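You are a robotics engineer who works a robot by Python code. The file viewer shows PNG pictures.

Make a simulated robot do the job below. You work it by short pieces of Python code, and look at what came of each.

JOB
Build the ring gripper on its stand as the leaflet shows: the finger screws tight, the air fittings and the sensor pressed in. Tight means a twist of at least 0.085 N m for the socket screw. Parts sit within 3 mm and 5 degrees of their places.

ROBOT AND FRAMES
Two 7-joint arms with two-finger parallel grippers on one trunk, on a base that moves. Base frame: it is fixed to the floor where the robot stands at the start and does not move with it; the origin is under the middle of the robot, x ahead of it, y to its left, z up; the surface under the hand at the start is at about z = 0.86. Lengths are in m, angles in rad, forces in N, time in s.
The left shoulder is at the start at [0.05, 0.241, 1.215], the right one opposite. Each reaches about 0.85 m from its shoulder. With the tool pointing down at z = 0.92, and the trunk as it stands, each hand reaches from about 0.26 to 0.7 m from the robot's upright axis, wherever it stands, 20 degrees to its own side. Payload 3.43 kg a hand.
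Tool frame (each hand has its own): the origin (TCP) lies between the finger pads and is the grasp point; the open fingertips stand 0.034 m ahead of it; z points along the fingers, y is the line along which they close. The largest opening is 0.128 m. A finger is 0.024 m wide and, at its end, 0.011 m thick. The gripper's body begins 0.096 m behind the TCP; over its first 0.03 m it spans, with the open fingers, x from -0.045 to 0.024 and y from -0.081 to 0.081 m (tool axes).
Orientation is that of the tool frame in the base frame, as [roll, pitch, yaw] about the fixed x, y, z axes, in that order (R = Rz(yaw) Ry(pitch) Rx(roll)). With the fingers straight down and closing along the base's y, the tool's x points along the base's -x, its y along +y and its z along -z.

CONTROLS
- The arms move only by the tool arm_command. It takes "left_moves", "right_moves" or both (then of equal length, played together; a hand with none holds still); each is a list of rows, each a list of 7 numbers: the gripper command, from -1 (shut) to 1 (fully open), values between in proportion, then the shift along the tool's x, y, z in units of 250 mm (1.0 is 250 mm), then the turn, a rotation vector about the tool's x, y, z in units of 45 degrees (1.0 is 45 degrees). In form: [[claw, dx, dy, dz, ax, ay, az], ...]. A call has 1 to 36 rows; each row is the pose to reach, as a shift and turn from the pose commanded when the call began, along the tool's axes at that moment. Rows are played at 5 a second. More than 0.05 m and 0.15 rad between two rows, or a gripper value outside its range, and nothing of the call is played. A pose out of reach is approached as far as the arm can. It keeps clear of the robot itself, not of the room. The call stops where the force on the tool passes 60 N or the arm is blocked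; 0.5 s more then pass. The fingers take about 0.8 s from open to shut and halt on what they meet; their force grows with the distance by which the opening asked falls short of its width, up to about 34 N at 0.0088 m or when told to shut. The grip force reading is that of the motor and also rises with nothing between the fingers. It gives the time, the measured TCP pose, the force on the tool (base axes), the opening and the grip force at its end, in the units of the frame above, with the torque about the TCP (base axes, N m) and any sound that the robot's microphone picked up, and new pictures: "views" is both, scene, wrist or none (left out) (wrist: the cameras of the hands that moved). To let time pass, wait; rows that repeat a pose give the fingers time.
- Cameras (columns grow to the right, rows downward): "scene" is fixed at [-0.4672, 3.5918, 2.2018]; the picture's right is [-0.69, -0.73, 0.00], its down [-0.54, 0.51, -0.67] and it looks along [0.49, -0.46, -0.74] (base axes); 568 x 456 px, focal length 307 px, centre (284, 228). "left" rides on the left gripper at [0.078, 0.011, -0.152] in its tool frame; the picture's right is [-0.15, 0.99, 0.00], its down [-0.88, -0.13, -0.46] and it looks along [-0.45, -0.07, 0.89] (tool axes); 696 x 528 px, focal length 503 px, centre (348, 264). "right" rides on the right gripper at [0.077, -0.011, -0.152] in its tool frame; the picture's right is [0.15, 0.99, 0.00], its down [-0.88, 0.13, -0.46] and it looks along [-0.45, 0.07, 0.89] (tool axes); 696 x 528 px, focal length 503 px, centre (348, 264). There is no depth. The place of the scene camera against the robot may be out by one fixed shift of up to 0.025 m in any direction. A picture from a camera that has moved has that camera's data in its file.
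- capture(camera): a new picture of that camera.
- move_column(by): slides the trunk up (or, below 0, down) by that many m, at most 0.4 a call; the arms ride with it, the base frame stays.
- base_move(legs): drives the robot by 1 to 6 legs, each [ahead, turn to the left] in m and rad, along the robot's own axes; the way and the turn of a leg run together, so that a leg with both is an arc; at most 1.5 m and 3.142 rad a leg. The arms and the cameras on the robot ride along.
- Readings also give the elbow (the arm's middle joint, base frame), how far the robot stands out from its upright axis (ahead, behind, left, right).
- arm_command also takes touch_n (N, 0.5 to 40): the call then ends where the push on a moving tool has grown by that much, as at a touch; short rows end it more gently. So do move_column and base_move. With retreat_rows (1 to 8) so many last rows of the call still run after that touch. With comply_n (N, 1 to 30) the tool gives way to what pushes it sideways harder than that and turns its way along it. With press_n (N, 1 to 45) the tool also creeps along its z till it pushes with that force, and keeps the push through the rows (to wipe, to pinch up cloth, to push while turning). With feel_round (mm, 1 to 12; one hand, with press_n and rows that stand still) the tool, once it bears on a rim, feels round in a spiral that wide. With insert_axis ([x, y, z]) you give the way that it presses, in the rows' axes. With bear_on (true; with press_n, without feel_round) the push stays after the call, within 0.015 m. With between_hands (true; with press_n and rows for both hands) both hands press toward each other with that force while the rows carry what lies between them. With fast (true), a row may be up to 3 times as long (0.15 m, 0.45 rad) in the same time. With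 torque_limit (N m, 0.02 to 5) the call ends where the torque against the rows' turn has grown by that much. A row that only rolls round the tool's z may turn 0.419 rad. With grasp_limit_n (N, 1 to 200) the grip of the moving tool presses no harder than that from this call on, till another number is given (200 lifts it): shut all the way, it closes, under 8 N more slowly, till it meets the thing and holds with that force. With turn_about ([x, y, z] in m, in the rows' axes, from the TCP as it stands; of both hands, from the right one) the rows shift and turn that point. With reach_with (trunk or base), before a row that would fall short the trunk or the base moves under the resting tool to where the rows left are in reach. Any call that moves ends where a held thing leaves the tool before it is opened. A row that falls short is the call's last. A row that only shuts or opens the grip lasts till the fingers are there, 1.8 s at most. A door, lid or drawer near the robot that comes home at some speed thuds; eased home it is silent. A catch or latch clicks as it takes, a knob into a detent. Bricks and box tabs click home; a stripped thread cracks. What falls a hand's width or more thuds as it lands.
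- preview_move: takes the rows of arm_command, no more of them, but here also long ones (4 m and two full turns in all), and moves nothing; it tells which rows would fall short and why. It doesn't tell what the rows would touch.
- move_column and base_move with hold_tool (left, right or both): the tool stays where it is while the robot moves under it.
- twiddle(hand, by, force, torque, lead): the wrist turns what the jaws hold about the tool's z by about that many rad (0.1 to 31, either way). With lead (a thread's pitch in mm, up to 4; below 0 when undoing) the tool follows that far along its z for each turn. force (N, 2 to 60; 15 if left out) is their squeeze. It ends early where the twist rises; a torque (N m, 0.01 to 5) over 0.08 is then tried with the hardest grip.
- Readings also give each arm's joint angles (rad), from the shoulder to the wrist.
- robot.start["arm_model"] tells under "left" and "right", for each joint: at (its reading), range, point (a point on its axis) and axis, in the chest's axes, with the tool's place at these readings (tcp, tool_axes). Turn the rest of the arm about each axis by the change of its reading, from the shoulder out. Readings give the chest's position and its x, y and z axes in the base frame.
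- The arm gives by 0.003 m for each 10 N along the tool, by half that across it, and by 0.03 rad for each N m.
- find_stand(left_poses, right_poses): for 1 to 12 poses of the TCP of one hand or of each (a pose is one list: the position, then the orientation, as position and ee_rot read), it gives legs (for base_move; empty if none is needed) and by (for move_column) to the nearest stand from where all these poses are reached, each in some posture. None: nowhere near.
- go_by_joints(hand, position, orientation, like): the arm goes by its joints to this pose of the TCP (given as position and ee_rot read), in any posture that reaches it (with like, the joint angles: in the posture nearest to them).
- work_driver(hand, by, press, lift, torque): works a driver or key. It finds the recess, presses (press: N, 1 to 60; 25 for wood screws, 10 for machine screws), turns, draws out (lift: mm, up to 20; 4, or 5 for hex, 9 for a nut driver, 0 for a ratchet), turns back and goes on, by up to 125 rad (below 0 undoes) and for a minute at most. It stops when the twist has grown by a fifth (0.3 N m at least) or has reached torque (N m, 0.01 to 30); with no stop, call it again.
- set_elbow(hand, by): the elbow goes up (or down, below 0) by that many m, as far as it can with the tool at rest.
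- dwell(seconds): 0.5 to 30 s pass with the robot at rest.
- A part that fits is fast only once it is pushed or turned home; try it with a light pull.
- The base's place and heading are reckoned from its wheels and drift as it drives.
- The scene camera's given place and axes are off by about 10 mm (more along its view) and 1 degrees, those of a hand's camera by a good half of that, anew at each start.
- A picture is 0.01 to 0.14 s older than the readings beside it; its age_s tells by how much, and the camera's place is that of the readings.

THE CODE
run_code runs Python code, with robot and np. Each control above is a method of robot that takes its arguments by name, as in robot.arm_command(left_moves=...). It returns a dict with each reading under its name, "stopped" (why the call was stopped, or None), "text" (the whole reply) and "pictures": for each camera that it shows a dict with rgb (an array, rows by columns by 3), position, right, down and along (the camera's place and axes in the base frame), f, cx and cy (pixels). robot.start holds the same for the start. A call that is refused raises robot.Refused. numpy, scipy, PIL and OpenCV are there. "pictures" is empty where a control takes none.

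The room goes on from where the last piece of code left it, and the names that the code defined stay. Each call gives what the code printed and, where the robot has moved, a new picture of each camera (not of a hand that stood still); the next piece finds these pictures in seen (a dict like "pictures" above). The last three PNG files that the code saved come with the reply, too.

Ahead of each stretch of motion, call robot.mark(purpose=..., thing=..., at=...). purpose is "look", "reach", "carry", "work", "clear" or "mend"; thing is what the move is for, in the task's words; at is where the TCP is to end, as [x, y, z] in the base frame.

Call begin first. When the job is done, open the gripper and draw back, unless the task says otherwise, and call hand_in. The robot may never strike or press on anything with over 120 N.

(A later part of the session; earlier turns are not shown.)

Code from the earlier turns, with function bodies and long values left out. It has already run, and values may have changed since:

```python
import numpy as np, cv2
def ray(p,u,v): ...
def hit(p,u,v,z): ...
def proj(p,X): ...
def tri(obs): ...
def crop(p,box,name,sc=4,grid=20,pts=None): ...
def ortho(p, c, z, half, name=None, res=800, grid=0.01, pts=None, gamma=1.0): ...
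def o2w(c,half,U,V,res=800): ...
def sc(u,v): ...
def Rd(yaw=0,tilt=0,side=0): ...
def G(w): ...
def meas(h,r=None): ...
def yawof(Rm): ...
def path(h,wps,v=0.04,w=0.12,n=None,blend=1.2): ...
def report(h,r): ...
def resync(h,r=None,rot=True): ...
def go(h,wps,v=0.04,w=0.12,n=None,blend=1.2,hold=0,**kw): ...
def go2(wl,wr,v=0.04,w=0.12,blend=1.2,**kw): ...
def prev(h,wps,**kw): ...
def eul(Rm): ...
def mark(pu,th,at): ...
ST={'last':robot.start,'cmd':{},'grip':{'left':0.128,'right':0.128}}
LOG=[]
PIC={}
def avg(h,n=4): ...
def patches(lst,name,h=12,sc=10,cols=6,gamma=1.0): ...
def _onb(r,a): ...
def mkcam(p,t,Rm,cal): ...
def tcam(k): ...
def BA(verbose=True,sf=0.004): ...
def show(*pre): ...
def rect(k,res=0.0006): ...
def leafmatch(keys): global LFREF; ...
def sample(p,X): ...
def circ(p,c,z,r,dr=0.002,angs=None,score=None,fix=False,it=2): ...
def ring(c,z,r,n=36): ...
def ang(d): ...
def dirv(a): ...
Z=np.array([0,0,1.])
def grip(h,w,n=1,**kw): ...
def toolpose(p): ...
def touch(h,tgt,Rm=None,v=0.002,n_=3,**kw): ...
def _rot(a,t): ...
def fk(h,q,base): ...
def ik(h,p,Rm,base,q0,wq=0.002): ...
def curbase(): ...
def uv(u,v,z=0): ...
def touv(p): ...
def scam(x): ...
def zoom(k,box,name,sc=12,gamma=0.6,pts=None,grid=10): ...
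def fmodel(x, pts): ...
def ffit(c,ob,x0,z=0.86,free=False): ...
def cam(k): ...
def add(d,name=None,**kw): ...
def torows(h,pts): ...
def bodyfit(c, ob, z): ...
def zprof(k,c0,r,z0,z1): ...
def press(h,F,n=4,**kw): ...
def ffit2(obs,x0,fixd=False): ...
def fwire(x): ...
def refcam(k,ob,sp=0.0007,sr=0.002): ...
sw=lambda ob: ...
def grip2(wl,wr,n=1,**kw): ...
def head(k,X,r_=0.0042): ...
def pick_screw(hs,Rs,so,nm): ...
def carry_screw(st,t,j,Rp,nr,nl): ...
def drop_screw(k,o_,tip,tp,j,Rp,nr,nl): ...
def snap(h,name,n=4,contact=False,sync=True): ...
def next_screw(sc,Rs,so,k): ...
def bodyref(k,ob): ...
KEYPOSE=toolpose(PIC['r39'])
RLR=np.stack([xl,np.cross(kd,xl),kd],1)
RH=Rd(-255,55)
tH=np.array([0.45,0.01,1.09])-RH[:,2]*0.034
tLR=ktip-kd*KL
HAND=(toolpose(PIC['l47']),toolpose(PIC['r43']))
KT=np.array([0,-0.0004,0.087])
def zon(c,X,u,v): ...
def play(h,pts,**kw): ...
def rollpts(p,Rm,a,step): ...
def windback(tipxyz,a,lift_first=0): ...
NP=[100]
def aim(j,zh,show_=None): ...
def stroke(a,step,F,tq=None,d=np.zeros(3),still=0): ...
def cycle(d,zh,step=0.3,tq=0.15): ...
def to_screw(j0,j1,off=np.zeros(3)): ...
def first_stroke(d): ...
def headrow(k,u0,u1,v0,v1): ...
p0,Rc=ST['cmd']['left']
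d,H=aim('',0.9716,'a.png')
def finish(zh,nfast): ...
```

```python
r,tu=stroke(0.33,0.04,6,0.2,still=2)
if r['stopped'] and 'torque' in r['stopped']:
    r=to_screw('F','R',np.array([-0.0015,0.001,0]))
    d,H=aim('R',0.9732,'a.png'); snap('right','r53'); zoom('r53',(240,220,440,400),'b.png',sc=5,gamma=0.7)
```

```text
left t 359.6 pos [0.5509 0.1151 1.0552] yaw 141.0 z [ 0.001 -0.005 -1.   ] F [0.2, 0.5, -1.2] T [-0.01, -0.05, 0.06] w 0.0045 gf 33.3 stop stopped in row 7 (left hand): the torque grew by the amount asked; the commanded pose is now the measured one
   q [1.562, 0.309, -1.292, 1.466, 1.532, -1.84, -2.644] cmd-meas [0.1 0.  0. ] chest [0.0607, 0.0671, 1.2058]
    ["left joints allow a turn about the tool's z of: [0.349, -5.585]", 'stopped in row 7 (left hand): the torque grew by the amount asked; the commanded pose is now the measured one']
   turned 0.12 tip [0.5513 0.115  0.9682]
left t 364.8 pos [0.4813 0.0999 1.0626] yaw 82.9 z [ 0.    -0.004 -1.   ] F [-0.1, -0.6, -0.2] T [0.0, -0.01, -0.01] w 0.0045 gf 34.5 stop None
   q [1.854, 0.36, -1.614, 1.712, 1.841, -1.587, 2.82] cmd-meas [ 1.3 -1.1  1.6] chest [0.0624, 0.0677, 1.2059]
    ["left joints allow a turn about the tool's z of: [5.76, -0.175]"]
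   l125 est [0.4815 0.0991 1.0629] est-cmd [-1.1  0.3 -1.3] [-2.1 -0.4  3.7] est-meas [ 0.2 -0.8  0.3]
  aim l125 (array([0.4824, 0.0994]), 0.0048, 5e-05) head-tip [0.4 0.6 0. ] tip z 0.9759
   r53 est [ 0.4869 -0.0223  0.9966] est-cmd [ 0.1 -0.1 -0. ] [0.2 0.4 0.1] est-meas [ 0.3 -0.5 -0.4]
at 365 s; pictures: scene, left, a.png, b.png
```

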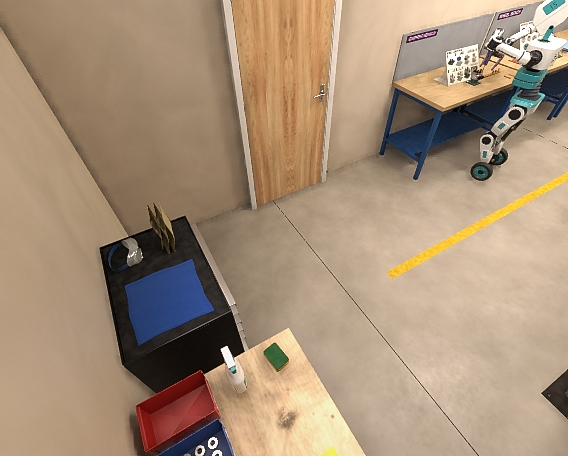

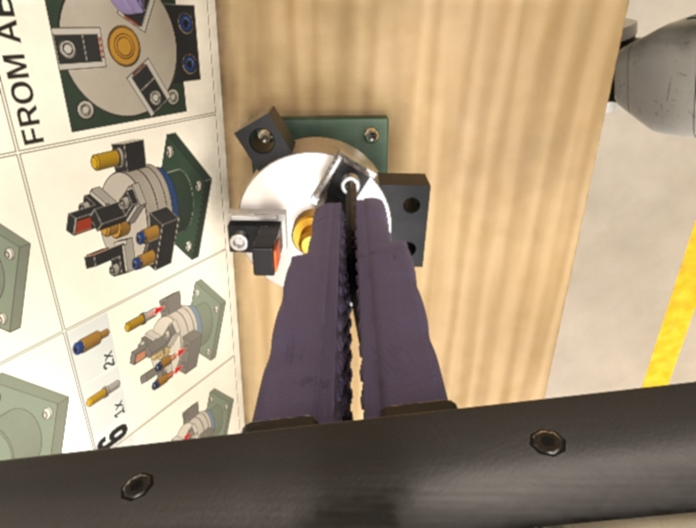

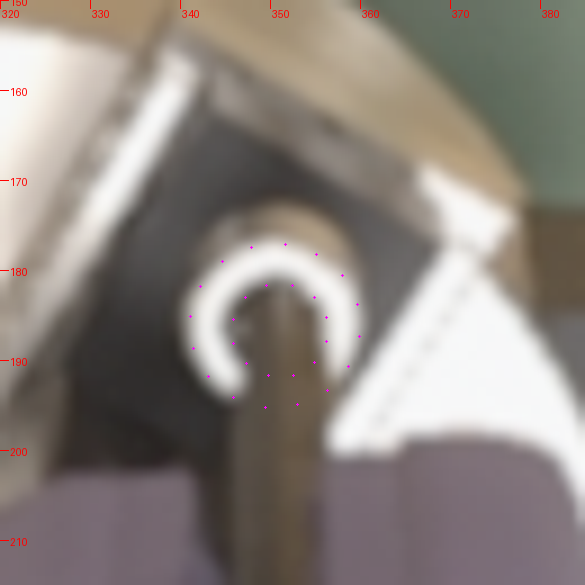

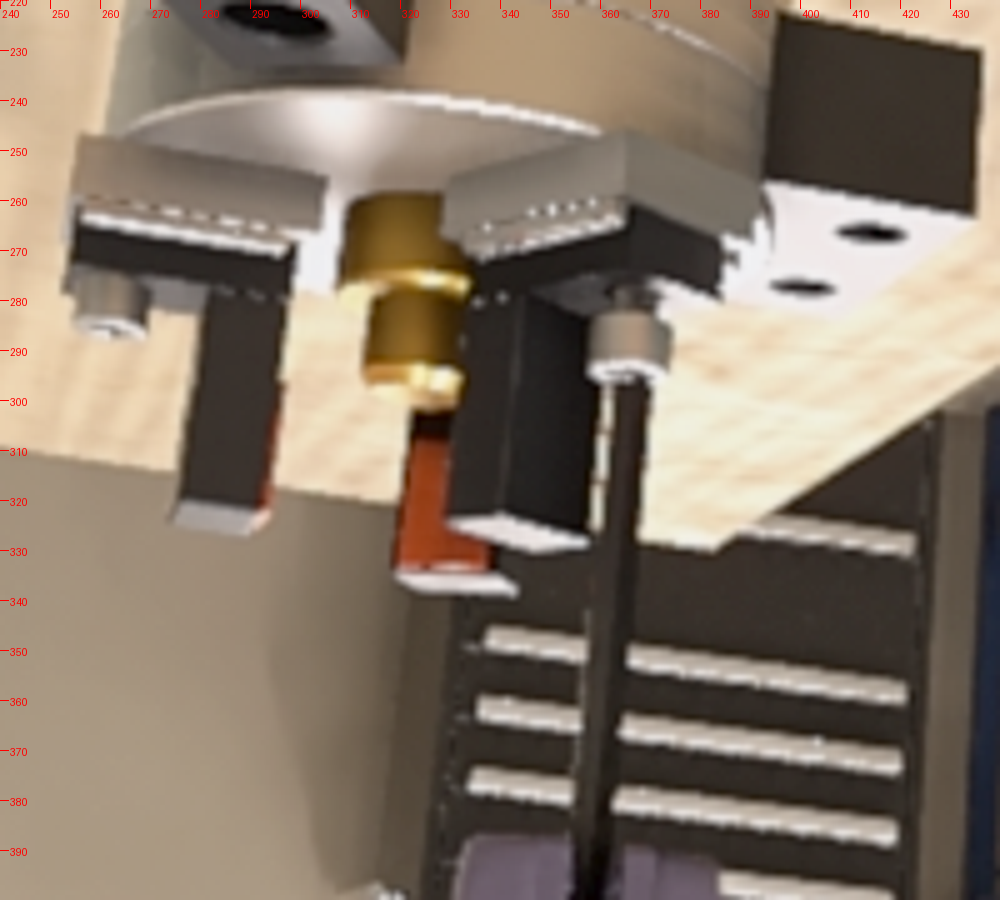

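```python
p0=ST['cmd']['left'][0]
go('left',[(p0+d*0.85-Z*0.001,None)],v=0.002,blend=0.3); d,H=aim('',0.9732)
r,tu=stroke(5.4,0.25,6,0.15,d*0.7 if np.linalg.norm(d)>0.0003 else d*0,still=2)
d,H=aim('',0.9725,'a.png'); snap('right','r54'); zoom('r54',(325,240,405,330),'c.png',sc=9,gamma=0.7)
for k in ['r53','r54']: headrow(k,363,369,274,298)
```

```text
left t 365.2 pos [0.4819 0.0997 1.0622] yaw 82.8 z [-0.001 -0.002 -1.   ] F [0.5, 0.6, 0.0] T [0.02, 0.0, 0.03] w 0.0045 gf 33.6 stop None
   q [1.85, 0.36, -1.614, 1.714, 1.838, -1.587, 2.82] cmd-meas [ 1.1 -0.4  1. ] chest [0.0625, 0.0678, 1.2059]
    ["left joints allow a turn about the tool's z of: [5.76, -0.175]"]
   l126 est [0.482  0.0992 1.0623] est-cmd [-1.  -0.1 -0.9] [-1.5  0.2  2.6] est-meas [ 0.1 -0.5  0.1]
  aim l126 (array([0.4828, 0.0995]), 0.0048, 5e-05) head-tip [0.3 0.5 0. ] tip z 0.9753
left t 370.7 pos [0.4829 0.0996 1.06  ] yaw 133.5 z [ 0.005 -0.    -1.   ] F [0.9, -0.9, 5.8] T [-0.04, -0.1, -0.01] w 0.0045 gf 34.2 stop None
   q [1.574, 0.33, -1.292, 1.719, 1.611, -1.845, -2.531] cmd-meas [0.3 0.  3.2] chest [0.0622, 0.0677, 1.2059]
    ["left joints allow a turn about the tool's z of: [0.349, -5.585]"]
   turned 5.40 tip [0.4837 0.0998 0.973 ]
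   l127 est [0.4823 0.099  1.0596] est-cmd [-0.9 -0.7  3. ] [-1.1 -6.1  6.2] est-meas [-0.6 -0.6 -0.4]
  aim l127 (array([0.4828, 0.0991]), 0.0048, 3e-05) head-tip [-0.4 -0.   0. ] tip z 0.9726
   r54 est [ 0.4868 -0.0223  0.9967] est-cmd [-0.1  0.   0.1] [ 0.1 -0.3 -0.5] est-meas [ 0.4 -0.5 -0.4]
r53 [ 22  22  23  34  42  42  42  44  76 116 117 115 116 116 117 117 113 135
 204 202 121 101  55  18]
r54 [ 20  19  26  39  34  21  54 111 120 119 119 120 121 122 121 128 177 208
 133  40  17  18  18  19]
at 371 s; pictures: scene, left, a.png, c.png
```

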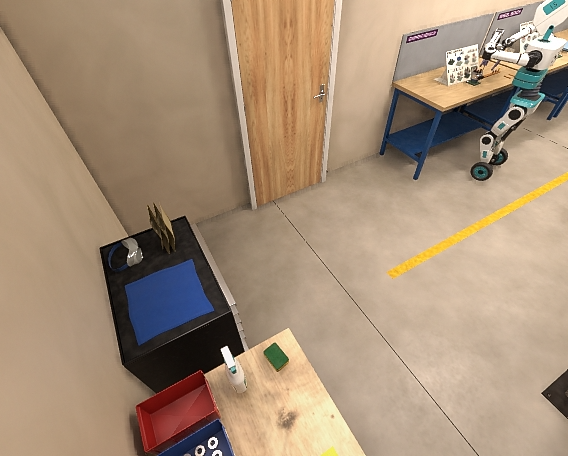

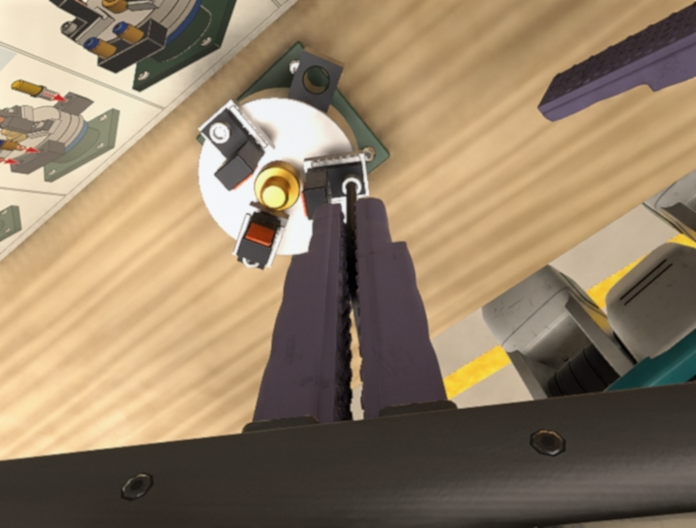

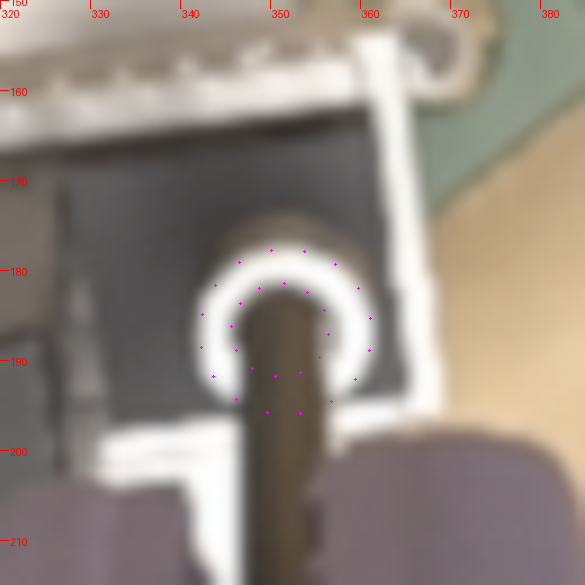

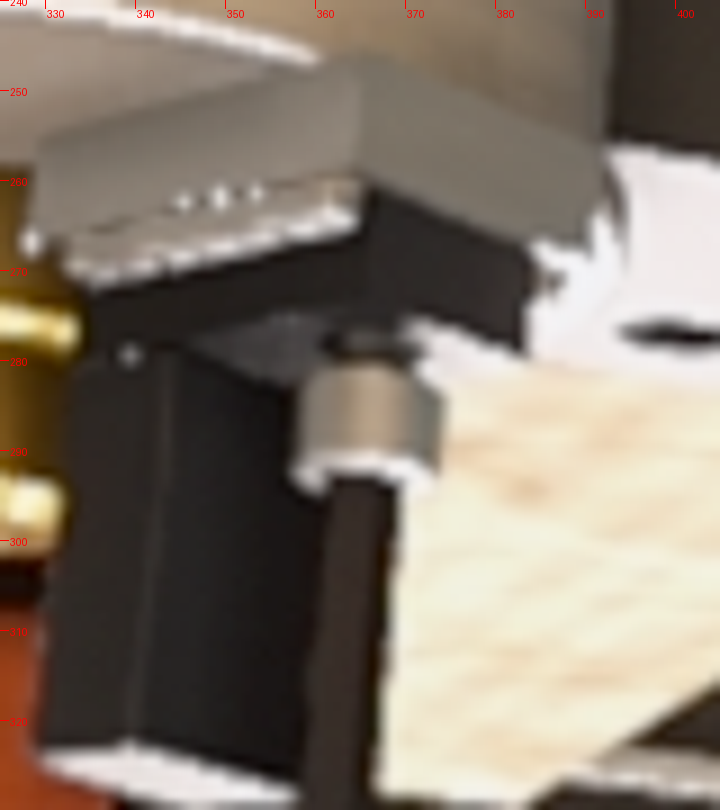

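```python
import inspect
print(meas('left'), meas('right'))
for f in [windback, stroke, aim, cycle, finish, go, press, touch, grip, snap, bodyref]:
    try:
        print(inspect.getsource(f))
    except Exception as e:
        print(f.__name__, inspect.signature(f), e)
```

```text
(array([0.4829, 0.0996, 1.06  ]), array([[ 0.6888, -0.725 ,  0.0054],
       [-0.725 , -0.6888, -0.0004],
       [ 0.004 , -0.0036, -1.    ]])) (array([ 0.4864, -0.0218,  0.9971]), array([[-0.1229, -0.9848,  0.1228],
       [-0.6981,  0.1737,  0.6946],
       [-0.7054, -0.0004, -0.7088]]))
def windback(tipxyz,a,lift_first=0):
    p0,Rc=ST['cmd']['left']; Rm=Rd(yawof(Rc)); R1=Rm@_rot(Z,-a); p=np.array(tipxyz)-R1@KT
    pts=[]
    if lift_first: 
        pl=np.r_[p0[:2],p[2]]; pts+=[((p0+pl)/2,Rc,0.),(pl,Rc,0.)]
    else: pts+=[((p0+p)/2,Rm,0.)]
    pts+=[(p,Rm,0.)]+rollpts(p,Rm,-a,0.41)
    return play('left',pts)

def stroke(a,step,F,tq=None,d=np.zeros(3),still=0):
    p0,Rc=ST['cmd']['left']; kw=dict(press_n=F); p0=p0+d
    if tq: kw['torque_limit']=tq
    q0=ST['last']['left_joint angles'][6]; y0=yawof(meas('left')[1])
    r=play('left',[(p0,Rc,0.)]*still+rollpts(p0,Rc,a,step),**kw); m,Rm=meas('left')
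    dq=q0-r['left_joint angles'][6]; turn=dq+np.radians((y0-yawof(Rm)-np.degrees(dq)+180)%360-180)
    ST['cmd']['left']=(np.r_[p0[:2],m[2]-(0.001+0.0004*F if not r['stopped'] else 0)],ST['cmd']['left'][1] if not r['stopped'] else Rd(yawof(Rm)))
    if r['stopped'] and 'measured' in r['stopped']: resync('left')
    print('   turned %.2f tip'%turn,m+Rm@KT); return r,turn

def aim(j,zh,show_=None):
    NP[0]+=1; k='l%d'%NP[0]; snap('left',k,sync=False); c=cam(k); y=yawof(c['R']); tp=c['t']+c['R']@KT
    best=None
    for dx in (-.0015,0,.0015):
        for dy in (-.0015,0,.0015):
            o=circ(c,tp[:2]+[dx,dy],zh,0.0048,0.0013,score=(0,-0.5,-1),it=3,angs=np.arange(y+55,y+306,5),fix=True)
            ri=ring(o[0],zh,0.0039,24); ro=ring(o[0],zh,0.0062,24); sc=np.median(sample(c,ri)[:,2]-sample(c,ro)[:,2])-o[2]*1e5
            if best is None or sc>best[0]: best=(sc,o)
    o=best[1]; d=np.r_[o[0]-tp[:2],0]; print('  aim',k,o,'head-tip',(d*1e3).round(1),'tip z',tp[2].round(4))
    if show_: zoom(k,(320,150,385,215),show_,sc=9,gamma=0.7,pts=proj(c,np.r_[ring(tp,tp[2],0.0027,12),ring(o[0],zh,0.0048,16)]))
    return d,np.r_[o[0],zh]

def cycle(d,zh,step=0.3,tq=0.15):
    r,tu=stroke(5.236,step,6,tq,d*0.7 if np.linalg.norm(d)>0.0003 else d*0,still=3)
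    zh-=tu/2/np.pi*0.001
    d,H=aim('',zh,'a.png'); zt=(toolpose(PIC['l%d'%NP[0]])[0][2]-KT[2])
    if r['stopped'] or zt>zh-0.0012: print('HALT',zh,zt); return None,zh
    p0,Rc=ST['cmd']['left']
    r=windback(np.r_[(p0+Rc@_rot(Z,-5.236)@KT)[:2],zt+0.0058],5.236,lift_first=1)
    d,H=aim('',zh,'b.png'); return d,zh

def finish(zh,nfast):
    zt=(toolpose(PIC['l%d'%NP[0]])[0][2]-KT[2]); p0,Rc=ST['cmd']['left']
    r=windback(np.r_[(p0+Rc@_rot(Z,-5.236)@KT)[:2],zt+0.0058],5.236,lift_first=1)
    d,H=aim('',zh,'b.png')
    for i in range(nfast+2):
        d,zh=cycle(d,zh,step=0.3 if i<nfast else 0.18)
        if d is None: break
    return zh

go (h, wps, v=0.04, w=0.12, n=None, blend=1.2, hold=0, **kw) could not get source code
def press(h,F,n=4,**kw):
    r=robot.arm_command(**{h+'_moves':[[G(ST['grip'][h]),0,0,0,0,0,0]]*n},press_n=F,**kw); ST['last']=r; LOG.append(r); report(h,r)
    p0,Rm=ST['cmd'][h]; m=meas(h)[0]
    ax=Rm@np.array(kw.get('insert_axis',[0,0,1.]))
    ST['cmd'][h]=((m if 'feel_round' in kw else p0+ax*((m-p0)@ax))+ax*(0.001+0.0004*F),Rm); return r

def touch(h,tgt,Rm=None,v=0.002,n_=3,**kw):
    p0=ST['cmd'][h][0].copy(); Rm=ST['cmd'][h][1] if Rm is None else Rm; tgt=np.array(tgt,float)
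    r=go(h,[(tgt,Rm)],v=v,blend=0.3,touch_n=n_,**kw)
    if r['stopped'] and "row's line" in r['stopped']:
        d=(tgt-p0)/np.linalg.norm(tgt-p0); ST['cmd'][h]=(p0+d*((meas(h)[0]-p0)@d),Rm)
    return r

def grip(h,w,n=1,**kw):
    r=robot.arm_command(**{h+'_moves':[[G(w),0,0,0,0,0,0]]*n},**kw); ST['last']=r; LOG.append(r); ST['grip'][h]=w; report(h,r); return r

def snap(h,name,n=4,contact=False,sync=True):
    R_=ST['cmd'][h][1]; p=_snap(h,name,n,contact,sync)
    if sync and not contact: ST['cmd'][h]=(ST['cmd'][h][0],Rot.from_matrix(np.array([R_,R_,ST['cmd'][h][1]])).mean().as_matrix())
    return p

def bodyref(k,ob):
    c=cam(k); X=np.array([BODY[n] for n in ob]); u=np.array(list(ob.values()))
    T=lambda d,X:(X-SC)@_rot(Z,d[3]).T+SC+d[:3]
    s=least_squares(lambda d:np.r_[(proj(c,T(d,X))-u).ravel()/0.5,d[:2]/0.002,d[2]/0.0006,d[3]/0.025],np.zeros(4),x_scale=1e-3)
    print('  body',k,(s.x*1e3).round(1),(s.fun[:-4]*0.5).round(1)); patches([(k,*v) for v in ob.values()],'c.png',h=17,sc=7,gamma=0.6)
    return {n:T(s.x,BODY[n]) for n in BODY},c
at 371 s; pictures: none, as the robot has not moved
```

```python
mark('work','socket screw (near right finger)',[0.483,0.0995,1.055])
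p0,Rc=ST['cmd']['left']; windback(np.r_[(p0+Rc@_rot(Z,-4.8)@KT)[:2],0.9755],4.8,lift_first=1)
d,H=aim('',0.9724,'b.png'); r,tu=stroke(4.8,0.28,6,0.15,d*0.7 if np.linalg.norm(d)>0.0003 else d*0,still=3); d,H=aim('',0.9716,'a.png')
```

```text
left t 374.4 pos [0.4827 0.0989 1.0623] yaw 48.3 z [-0.  0. -1.] F [-0.1, -0.4, -1.5] T [0.0, 0.03, -0.01] w 0.0045 gf 33.9 stop None
   q [1.906, 0.354, -1.677, 1.71, 1.883, -1.541, 2.203] cmd-meas [0.5 0.7 0.2] chest [0.0626, 0.0676, 1.2064]
    ["left joints allow a turn about the tool's z of: [5.236, -1.396]"]
   l128 est [0.483  0.0994 1.0624] est-cmd [-0.2 -0.2 -0.1] [ 0.6 -0.4  0.8] est-meas [0.3 0.5 0.1]
  aim l128 (array([0.483 , 0.0991]), 0.0048, 8e-05) head-tip [-0.3 -0.1  0. ] tip z 0.9754
left t 379.2 pos [0.4827 0.1    1.0565] yaw 133.4 z [ 0.008 -0.002 -1.   ] F [1.4, -1.0, 5.7] T [-0.02, -0.05, 0.02] w 0.0045 gf 34.0 stop None
   q [1.602, 0.342, -1.337, 1.724, 1.632, -1.803, -2.539] cmd-meas [ 0.3 -0.4  6. ] chest [0.0621, 0.0677, 1.2064]
    ["left joints allow a turn about the tool's z of: [0.349, -5.585]"]
   turned 4.80 tip [0.4837 0.1001 0.9695]
   l129 est [0.4815 0.0995 1.0562] est-cmd [-1.4 -0.   3.1] [-2.4 -7.2  2. ] est-meas [-1.2 -0.5 -0.3]
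  aim l129 (array([0.4821, 0.0997]), 0.0048, 4e-05) head-tip [-0.4  0.1  0. ] tip z 0.9692
at 379 s; pictures: scene, left, b.png, a.png
```

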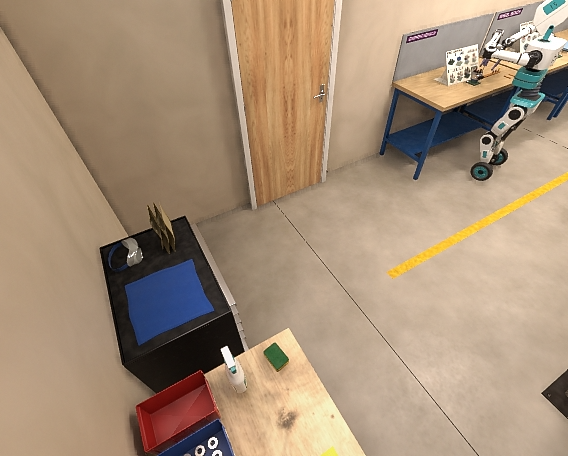

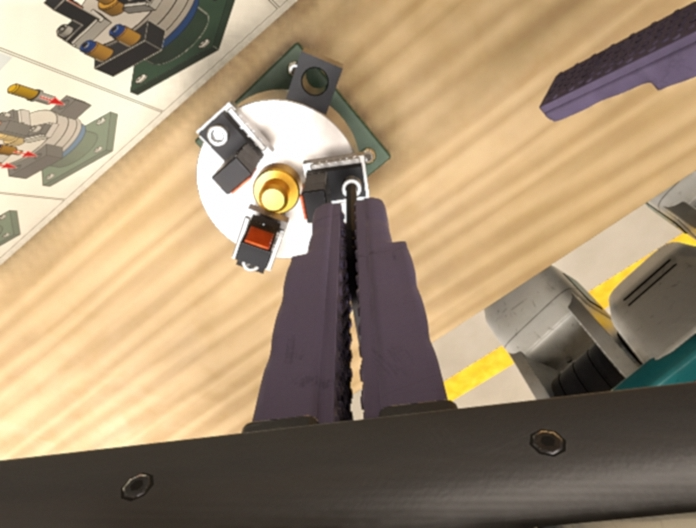

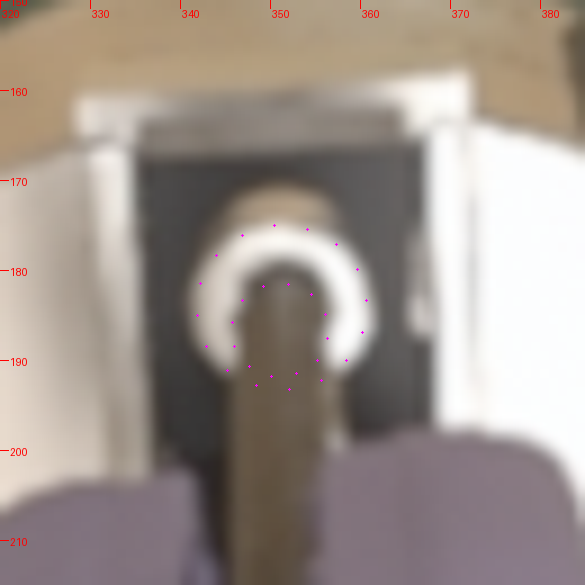

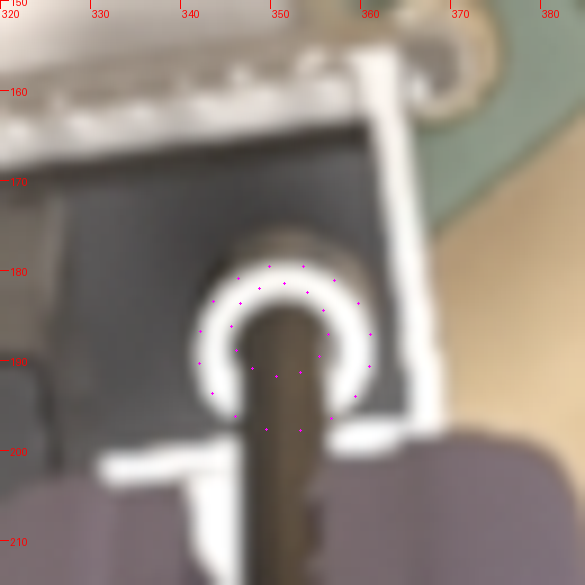

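```python
zh=finish(0.9716,2); print(zh)
```

```text
left t 383.2 pos [0.4826 0.1008 1.0622] yaw 73.3 z [ 0.004 -0.    -1.   ] F [-0.1, 0.3, -0.6] T [0.0, 0.0, 0.0] w 0.0045 gf 34.0 stop None
   q [1.915, 0.356, -1.691, 1.714, 1.888, -1.527, 2.637] cmd-meas [ 0.4 -1.2 -0.2] chest [0.0606, 0.0672, 1.2083]
    ["left joints allow a turn about the tool's z of: [5.585, -0.349]"]
   l130 est [0.4825 0.1005 1.062 ] est-cmd [-0.5  1.   0. ] [-0.5 -2.1  1.5] est-meas [-0.1 -0.3 -0.2]
  aim l130 (array([0.4827, 0.0999]), 0.0048, 4e-05) head-tip [-0.3 -0.4  0. ] tip z 0.975
left t 388.0 pos [0.4817 0.0994 1.0555] yaw 133.5 z [-0.001 -0.001 -1.   ] F [0.8, 0.7, 7.2] T [0.07, -0.07, 0.01] w 0.0045 gf 34.3 stop None
   q [1.592, 0.335, -1.33, 1.716, 1.628, -1.813, -2.539] cmd-meas [ 1.1 -0.1  6.5] chest [0.0604, 0.0671, 1.2084]
    ["left joints allow a turn about the tool's z of: [0.349, -5.585]"]
   turned 5.23 tip [0.4819 0.0996 0.9685]
   l131 est [0.4816 0.0989 1.0556] est-cmd [-1.1 -0.3  3.5] [-0.3  0.9  4.8] est-meas [-0.1 -0.5  0.1]
  aim l131 (array([0.4815, 0.0994]), 0.0048, 7e-05) head-tip [-0.3  0.2  0. ] tip z 0.9686
left t 391.7 pos [0.4826 0.1009 1.0621] yaw 73.2 z [-0.002  0.002 -1.   ] F [-0.6, -0.1, 0.3] T [0.01, 0.03, 0.01] w 0.0045 gf 34.2 stop None
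   q [1.899, 0.353, -1.676, 1.709, 1.88, -1.543, 2.637] cmd-meas [ 0.2 -1.6 -0.7] chest [0.0608, 0.0671, 1.2081]
    ["left joints allow a turn about the tool's z of: [5.585, -0.349]"]
   l132 est [0.4827 0.0999 1.0618] est-cmd [-0.1  0.6  0.4] [ 0.8  1.2 -0. ] est-meas [ 0.1 -1.  -0.3]
  aim l132 (array([0.4829, 0.0998]), 0.0048, 4e-05) head-tip [-0.1 -0.   0. ] tip z 0.9748
left t 396.5 pos [0.4825 0.1    1.0552] yaw 133.3 z [ 0.002  0.    -1.   ] F [-0.2, -0.1, 4.9] T [0.06, -0.06, 0.0] w 0.0045 gf 33.8 stop None
   q [1.588, 0.335, -1.326, 1.721, 1.623, -1.815, -2.539] cmd-meas [ 0.3 -0.7  6.2] chest [0.0605, 0.067, 1.2081]
    ["left joints allow a turn about the tool's z of: [0.349, -5.585]"]
   turned 5.23 tip [0.483  0.1003 0.9682]
   l133 est [0.482  0.0993 1.0548] est-cmd [-0.8  0.   3. ] [ 1.1 -2.9  2.3] est-meas [-0.5 -0.7 -0.4]
  aim l133 (array([0.4821, 0.0998]), 0.0048, 4e-05) head-tip [-0.4  0.2  0. ] tip z 0.9678
left t 400.4 pos [0.4828 0.1001 1.0608] yaw 73.5 z [-0.001  0.006 -1.   ] F [-0.4, -0.2, 0.2] T [-0.03, 0.0, -0.02] w 0.0045 gf 34.0 stop None
   q [1.887, 0.353, -1.665, 1.71, 1.868, -1.552, 2.648] cmd-meas [-0.  -0.8 -0.2] chest [0.0607, 0.0671, 1.2084]
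    ["left joints allow a turn about the tool's z of: [5.585, -0.349]"]
   l134 est [0.4819 0.0999 1.0607] est-cmd [-0.9  0.7  0.1] [6.  0.4 5.1] est-meas [-0.9 -0.2 -0.1]
  aim l134 (array([0.4822, 0.1002]), 0.0048, 4e-05) head-tip [ 0.  -0.1  0. ] tip z 0.9737
left t 407.7 pos [0.4811 0.0996 1.0531] yaw 142.6 z [ 0.003  0.001 -1.   ] F [0.1, 0.2, -0.9] T [0.03, -0.03, -0.01] w 0.0045 gf 34.4 stop stopped in row 34 (left hand): the torque grew by the amount asked; the commanded pose is now the measured one
   q [1.59, 0.337, -1.332, 1.721, 1.623, -1.812, -2.375] cmd-meas [ 1.7 -0.3  7.5] chest [0.0606, 0.0671, 1.2083]
    ["left joints allow a turn about the tool's z of: [0.524, -5.411]", 'stopped in row 34 (left hand): the torque grew by the amount asked; the commanded pose is now the measured one']
   turned 5.08 tip [0.4816 0.1    0.9661]
   l135 est [0.4815 0.0995 1.0532] est-cmd [ 0.4 -0.1  0.1] [0.5 0.1 0.6] est-meas [ 0.4 -0.1  0.1]
  aim l135 (array([0.4819, 0.0998]), 0.0048, 4e-05) head-tip [-0.2 -0.2  0. ] tip z 0.9662
HALT 0.9691261654166016 0.9661707163040711
0.9691261654166016
at 408 s; pictures: scene, left, b.png, a.png
```

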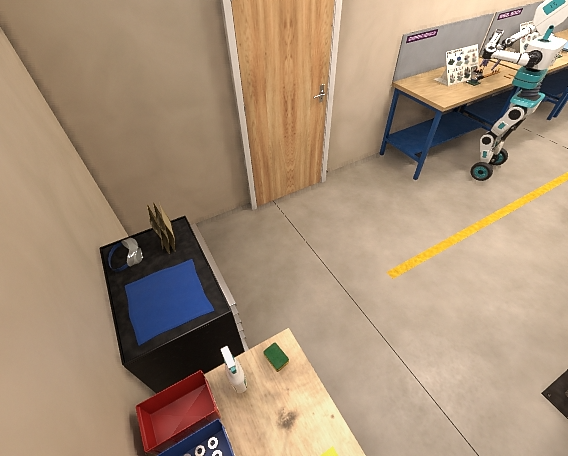

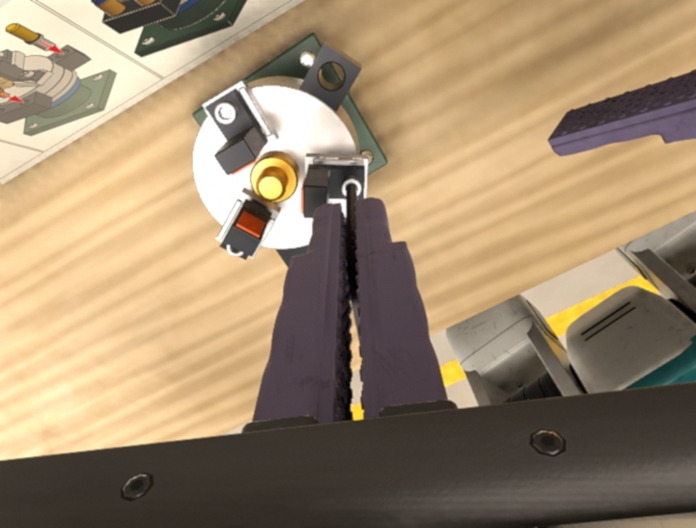

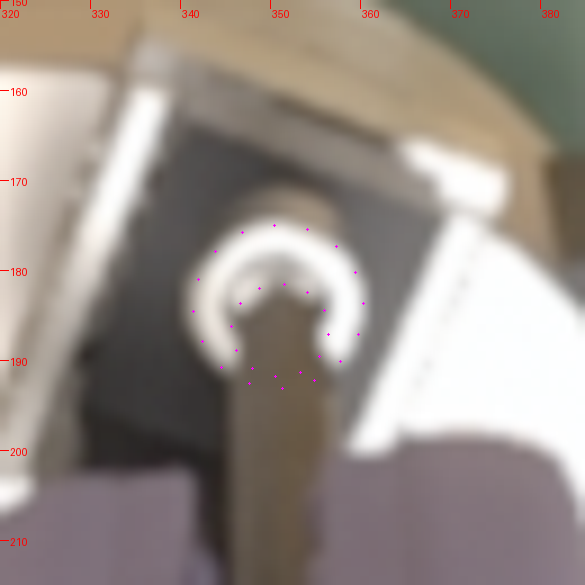

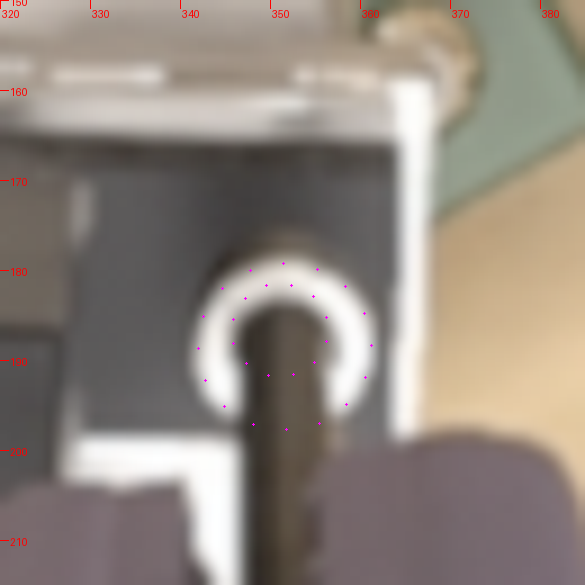

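```python
r,tu=stroke(0.36,0.04,6,0.2,still=2); print(r['text'][:900])
snap('right','r55'); zoom('r55',(290,215,430,330),'c.png',sc=6,gamma=0.7)
print(HAND, tH, RH, tLR, RLR, KEYPOSE)
```

```text
left t 409.5 pos [0.481  0.0997 1.0531] yaw 137.0 z [ 0.005  0.001 -1.   ] F [0.3, -0.7, -0.3] T [0.03, -0.01, 0.04] w 0.0045 gf 34.4 stop stopped in row 7 (left hand): the torque grew by the amount asked; the commanded pose is now the measured one
   q [1.585, 0.337, -1.326, 1.726, 1.618, -1.815, -2.471] cmd-meas [ 0.1 -0.1  0. ] chest [0.0606, 0.0671, 1.2083]
    ["left joints allow a turn about the tool's z of: [0.524, -5.411]", 'stopped in row 7 (left hand): the torque grew by the amount asked; the commanded pose is now the measured one']
   turned 0.10 tip [0.4817 0.1001 0.9661]
time_s: 409.5
left_position: [0.481, 0.0997, 1.0531]
left_ee_rot: [-3.137, -0.003, -0.751]
left_ft_force: [0.3, -0.7, -0.3]
left_ft_torque: [0.03, -0.01, 0.04]
left_gripper_width: 0.0045
left_gripper_force: 34.4
left_joint angles: [1.585, 0.337, -1.326, 1.726, 1.618, -1.815, -2.471]
left_elbow: [0.4197, 0.3834, 1.2171]
right_position: [0.4865, -0.0217, 0.997]
right_ee_rot: [3.14, 0.783, -1.743]
right_ft_force: [-0.2, -0.5, 0.2]
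right_ft_torque: [-0.03, 0.02, -0.01]
right_gripper_width: 0.1085
right_gripper_force: 0.0
right_joint angles: [1.981, 0.888, -2.222, 2.03, -0.887, 0.503, 2.332]
right_elbow: [0.2927, -0.4102, 1.2777]
left joints allow a turn about the tool's z of: [0.524, -5.411]
trunk travel left (down, up): [-0.378, 0.023]
robot x, y, heading: [0.065, 0.0675, -0.024]
stands out: [0.498, 0.28, 0.385, 0.543]
chest position: [0.0606, 0.0671, 1.2083]
chest axes: [[0.9997, -0.0249, 
   r55 est [ 0.4868 -0.0222  0.9966] est-cmd [ 0.   0.1 -0. ] [0.1 0.4 0.9] est-meas [ 0.3 -0.5 -0.4]
((array([0.4384, 0.0529, 1.1172]), array([[ 0.9665,  0.1141,  0.2299],
       [ 0.2567, -0.4378, -0.8616],
       [ 0.0024,  0.8918, -0.4524]])), (array([ 0.4567, -0.0169,  1.1086]), array([[ 0.1512, -0.9663, -0.2084],
       [-0.5526, -0.2574,  0.7927],
       [-0.8196, -0.0047, -0.5729]]))) [ 0.4572 -0.0169  1.1095] [[ 0.1485 -0.9659 -0.212 ]
 [-0.554  -0.2588  0.7912]
 [-0.8192  0.     -0.5736]] [-0.0478  0.      0.0548] [[ 0.     -0.4701  0.8826]
 [-1.     -0.      0.    ]
 [ 0.     -0.8826 -0.4701]] (array([ 0.3066, -0.2337,  0.8964]), array([[ 0.2257,  0.9663, -0.1241],
       [ 0.8533, -0.2575, -0.4534],
       [-0.4701, -0.0035, -0.8826]]))
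at 410 s; pictures: scene, left, c.png
```

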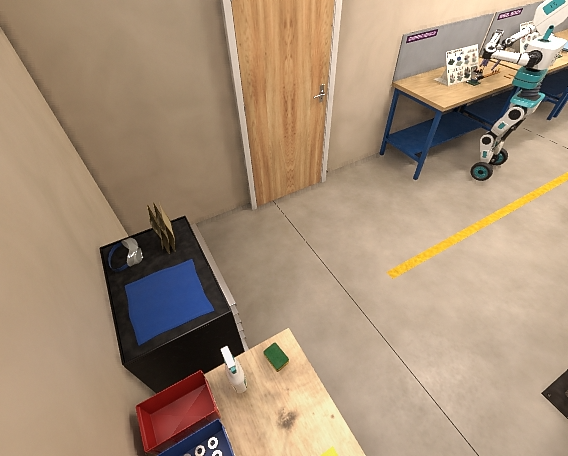

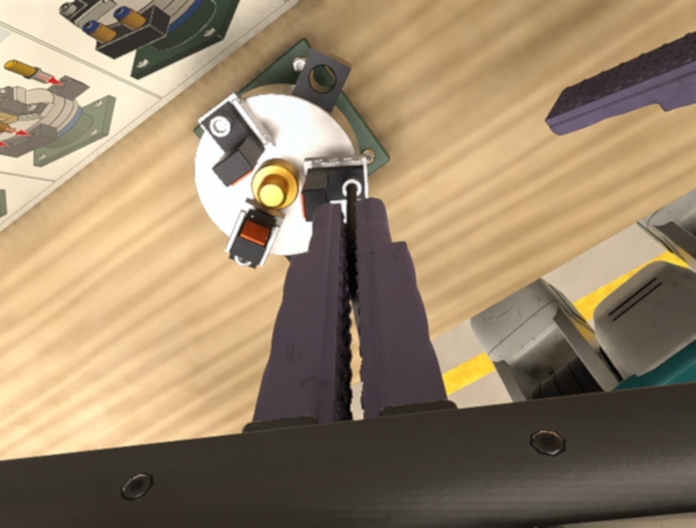

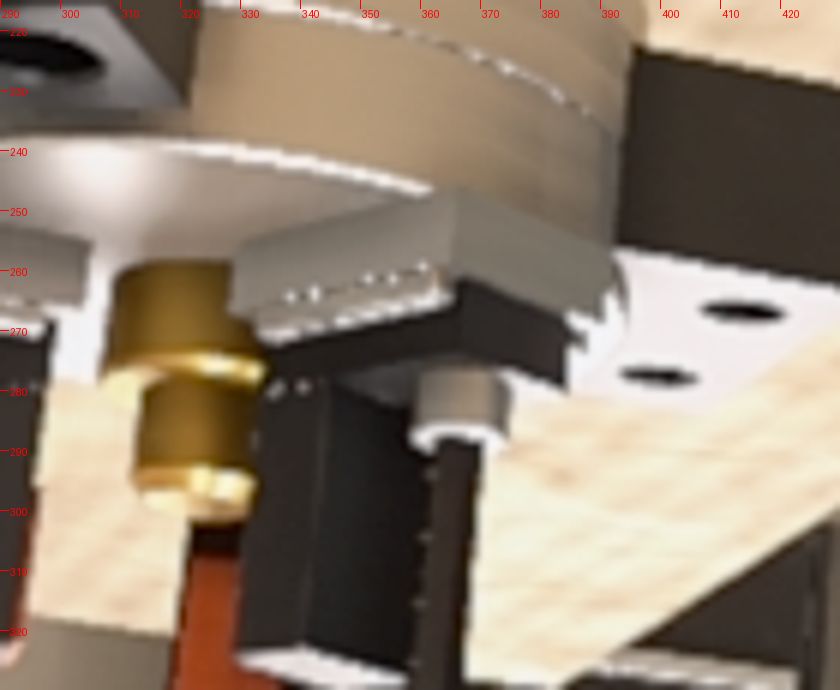

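```python
def both(pl,pr,**kw):
    n=max(len(pl),len(pr)); pl=list(pl)+[pl[-1]]*(n-len(pl)); pr=list(pr)+[pr[-1]]*(n-len(pr))
    r=robot.arm_command(left_moves=torows('left',pl),right_moves=torows('right',pr),**kw); ST['last']=r; LOG.append(r)
    for h,p in (('left',pl),('right',pr)):
        ST['cmd'][h]=(p[-1][0],p[-1][1]); ST['grip'][h]=p[-1][2]; report(h,r)
    return r
def handpts(p,Rm,w,extra=None):
    P=[]
    for s in (-1,1):
        for z in np.linspace(-0.096,0.034,14):
            for x in (-0.012,0.012):
                for y in (w/2,w/2+0.011+max(0,(0.034-z))*0.1): P.append([x,s*y,z])
    for z in (-0.096,-0.126,-0.17):
        for x in np.linspace(-0.045,0.03,4):
            for y in np.linspace(-0.081,0.081,7): P.append([x,y,z])
    for x in (0.05,0.08,0.1):
        for y in (-0.03,0,0.03): P.append([x,y,-0.14])
    if extra is not None: P+=list(extra)
    return p+np.array(P)@Rm.T
from scipy.spatial.distance import cdist
def clear(pl,pr,el=None,er=None):
    n=max(len(pl),len(pr)); pl=list(pl)+[pl[-1]]*(n-len(pl)); pr=list(pr)+[pr[-1]]*(n-len(pr))
    print('clear',[int(1e3*cdist(handpts(*a,el),handpts(*b,er)).min()) for a,b in zip(pl,pr)])
p0,Rc=ST['cmd']['left']; print(p0,yawof(Rc),ST['grip'])
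tL,RL=tH+RH@tLR,RH@RLR
pl=path('left',[(p0+Z*0.010,Rc,0.,0.004),(p0+Z*0.06,Rc,0.,0.015),(tL,RL,0.,0.03)],v=0.03,w=0.12)
pr=path('right',[(tH-0.04*RH[:,2],RH,0.03,0.015)],v=0.02,w=0.1)
print(len(pl),len(pr),pl[0],pr[0])
KEYP=[[0,0,z] for z in np.linspace(0.03,0.087,8)]
clear(pl,pr,KEYP)
print([ (a[0]+a[1]@KT).round(3).tolist() for a in pl])
n=len(pl); print(robot.preview_move(left_moves=torows('left',pl),right_moves=torows('right',pr+[pr[-1]]*(n-len(pr))))['text'][:500])
```

```text
[0.481  0.0997 1.0531] 136.9716590090437 {'left': 0.0, 'right': 0.11000000000000004}
21 12 (array([0.481 , 0.0997, 1.054 ]), array([[ 0.731 , -0.6824,  0.0053],
       [-0.6824, -0.731 ,  0.0013],
       [ 0.003 , -0.0046, -1.    ]]), 0.0) (array([ 0.4863, -0.0228,  0.9998]), array([[-0.1145, -0.987 ,  0.1126],
       [-0.6967,  0.1605,  0.6992],
       [-0.7082,  0.0016, -0.706 ]]), 0.10811733278766124)
clear [86, 86, 87, 90, 90, 88, 86, 82, 79, 76, 74, 70, 65, 60, 55, 51, 46, 42, 35, 31, 29]
[[0.482, 0.1, 0.967], [0.482, 0.1, 0.969], [0.482, 0.1, 0.974], [0.482, 0.1, 0.981], [0.482, 0.1, 0.994], [0.482, 0.1, 1.008], [0.481, 0.098, 1.019], [0.478, 0.091, 1.026], [0.473, 0.08, 1.028], [0.469, 0.068, 1.03], [0.466, 0.057, 1.032], [0.463, 0.046, 1.035], [0.46, 0.035, 1.039], [0.459, 0.025, 1.044], [0.458, 0.015, 1.049], [0.457, 0.006, 1.054], [0.457, -0.002, 1.06], [0.457, -0.01, 1.066], [0.458, -0.017, 1.072], [0.458, -0.02, 1.076], [0.459, -0.022, 1.077]]
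every row is in reach
at 410 s; pictures: scene
```

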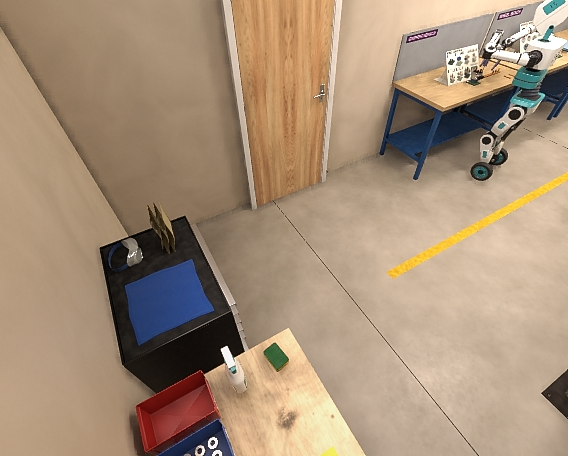

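```python
mark('carry','hex key',tL)
r=both(pl,pr)
snap('left','l136'); snap('right','r56')
cl=cam('l136'); cr=cam('r56')
print(cl['t'],cr['t'],cr['R'].T@(cl['t']-cr['t']),(cr['R'].T@cl['R']).round(3))
K=cl['t']+np.array([[0,KT[1],z] for z in np.linspace(0.035,0.087,8)])@cl['R'].T
print(((K-cr['t'])@cr['R']).round(4)); print(proj(cr,K))
zoom('r56',(280,100,420,260),'a.png',sc=5,gamma=0.7,pts=proj(cr,K))
```

```text
left t 414.1 pos [0.4403 0.0527 1.118 ] yaw -164.5 z [ 0.229 -0.859 -0.458] F [0.5, -0.2, -0.4] T [0.03, 0.02, 0.01] w 0.0045 gf 34.2 stop None
   q [1.253, 0.922, -1.148, 2.342, 1.424, -0.73, -1.431] cmd-meas [-1.8  0.2 -0.8] chest [0.0607, 0.0669, 1.2087]
    ["left joints allow a turn about the tool's z of: [1.571, -4.538]", "right joints allow a turn about the tool's z of: [1.571, -5.236]"]
right t 414.1 pos [ 0.4652 -0.048   1.1308] yaw 104.8 z [-0.209  0.792 -0.574] F [0.1, 0.0, 0.2] T [0.0, 0.01, 0.02] w 0.0316 gf 0.1 stop None
   q [1.932, 0.967, -1.855, 1.766, -0.463, 1.164, 1.845] cmd-meas [ 0.5 -0.6  1.6] chest [0.0607, 0.0669, 1.2087]
    ["left joints allow a turn about the tool's z of: [1.571, -4.538]", "right joints allow a turn about the tool's z of: [1.571, -5.236]"]
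   l136 est [0.4398 0.0524 1.1179] est-cmd [ 1.3 -0.5  0.7] [2.1 3.1 0.8] est-meas [-0.5 -0.3 -0.1]
   r56 est [ 0.4653 -0.0484  1.1315] est-cmd [-0.4  0.2 -0.9] [ 0.6 -0.7 -1.8] est-meas [ 0.1 -0.4  0.7]
[0.4398 0.0524 1.1179] [ 0.4653 -0.0484  1.1315] [-0.0484 -0.0013  0.093 ] [[ 0.001 -0.468  0.884]
 [-1.    -0.004 -0.001]
 [ 0.004 -0.884 -0.468]]
[[-0.0173 -0.0013  0.077 ]
 [-0.0108 -0.0013  0.0735]
 [-0.0042 -0.0013  0.07  ]
 [ 0.0024 -0.0013  0.0665]
 [ 0.0089 -0.0013  0.063 ]
 [ 0.0155 -0.0013  0.0596]
 [ 0.0221 -0.0013  0.0561]
 [ 0.0286 -0.0013  0.0526]]
[[333.9434 224.513 ]
 [335.5698 214.9746]
 [337.2783 204.9542]
 [339.0755 194.4145]
 [340.9682 183.3139]
 [342.9645 171.6064]
 [345.0729 159.2409]
 [347.3033 146.1604]]
at 414 s; pictures: scene, right, left, a.png
```

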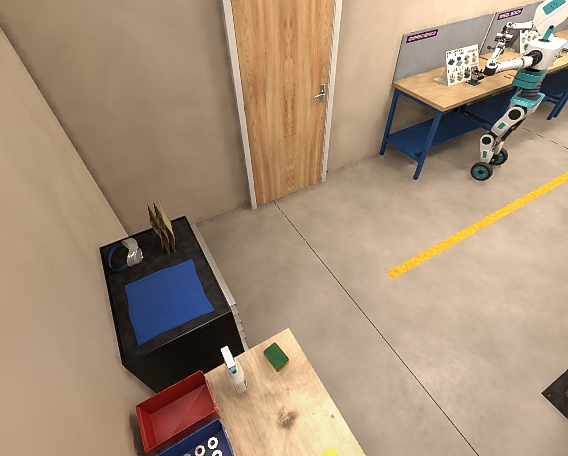

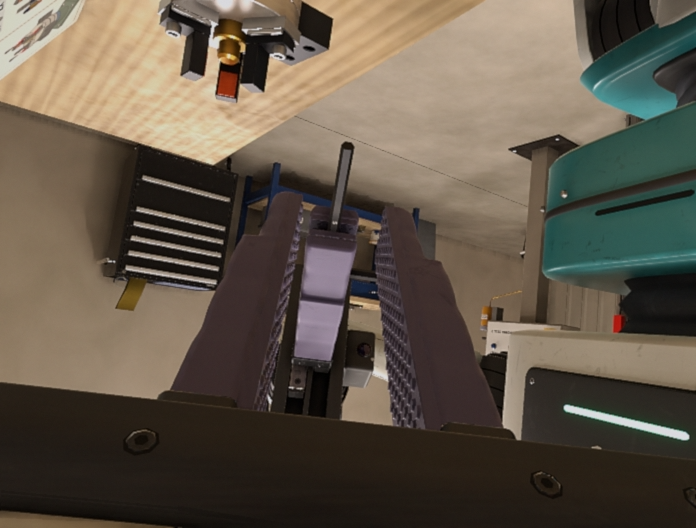

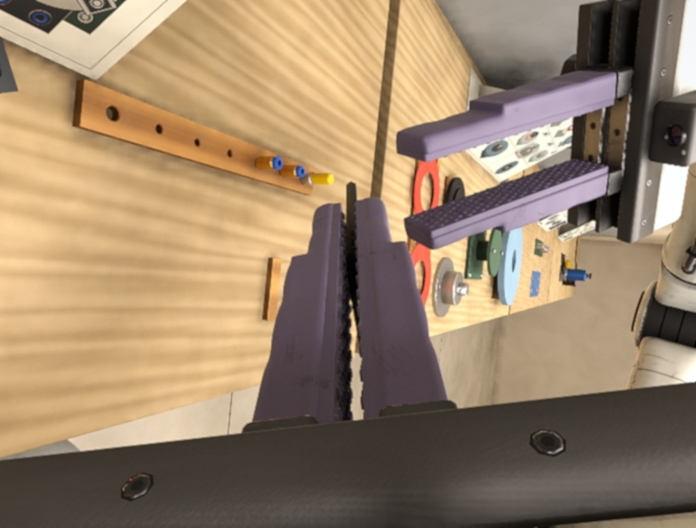

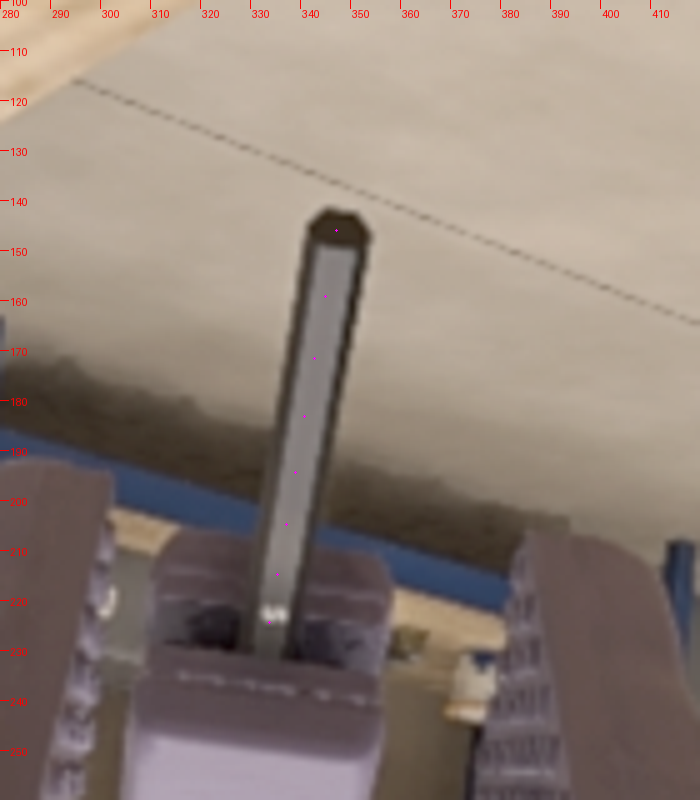

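```python
tr=cl['t']-RH@tLR; print(tr,tH)
mark('reach','hex key',tr)
r=go('right',[(tr,RH,0.024,0.01)],v=0.01,blend=0.8)
r=grip('right',0.,2,grasp_limit_n=200)
print(r['left_ft_force'],r['right_ft_force'],r['left_gripper_width'],r['right_gripper_width'])
```

```text
[ 0.4585 -0.0174  1.1102] [ 0.4572 -0.0169  1.1095]
right t 415.8 pos [ 0.4582 -0.0175  1.1086] yaw 104.8 z [-0.209  0.792 -0.574] F [0.0, 0.6, -0.2] T [-0.03, -0.02, 0.01] w 0.0235 gf 0.2 stop None
   q [1.89, 0.92, -1.864, 1.82, -0.487, 1.052, 1.861] cmd-meas [0.3 0.1 1.6] chest [0.0606, 0.067, 1.2087]
    ["right joints allow a turn about the tool's z of: [1.571, -5.236]"]
right t 417.0 pos [ 0.4581 -0.0175  1.1086] yaw 104.9 z [-0.21   0.792 -0.574] F [-0.2, -0.7, 0.5] T [0.02, -0.02, 0.06] w 0.0044 gf 34.0 stop None
   q [1.89, 0.918, -1.862, 1.82, -0.487, 1.054, 1.861] cmd-meas [0.4 0.1 1.6] chest [0.0607, 0.0671, 1.2087]
    ["right joints allow a turn about the tool's z of: [1.571, -5.236]"]
[-0.1, 0.1, -0.5] [-0.2, -0.7, 0.5] 0.0045 0.0044
at 417 s; pictures: scene, right
```

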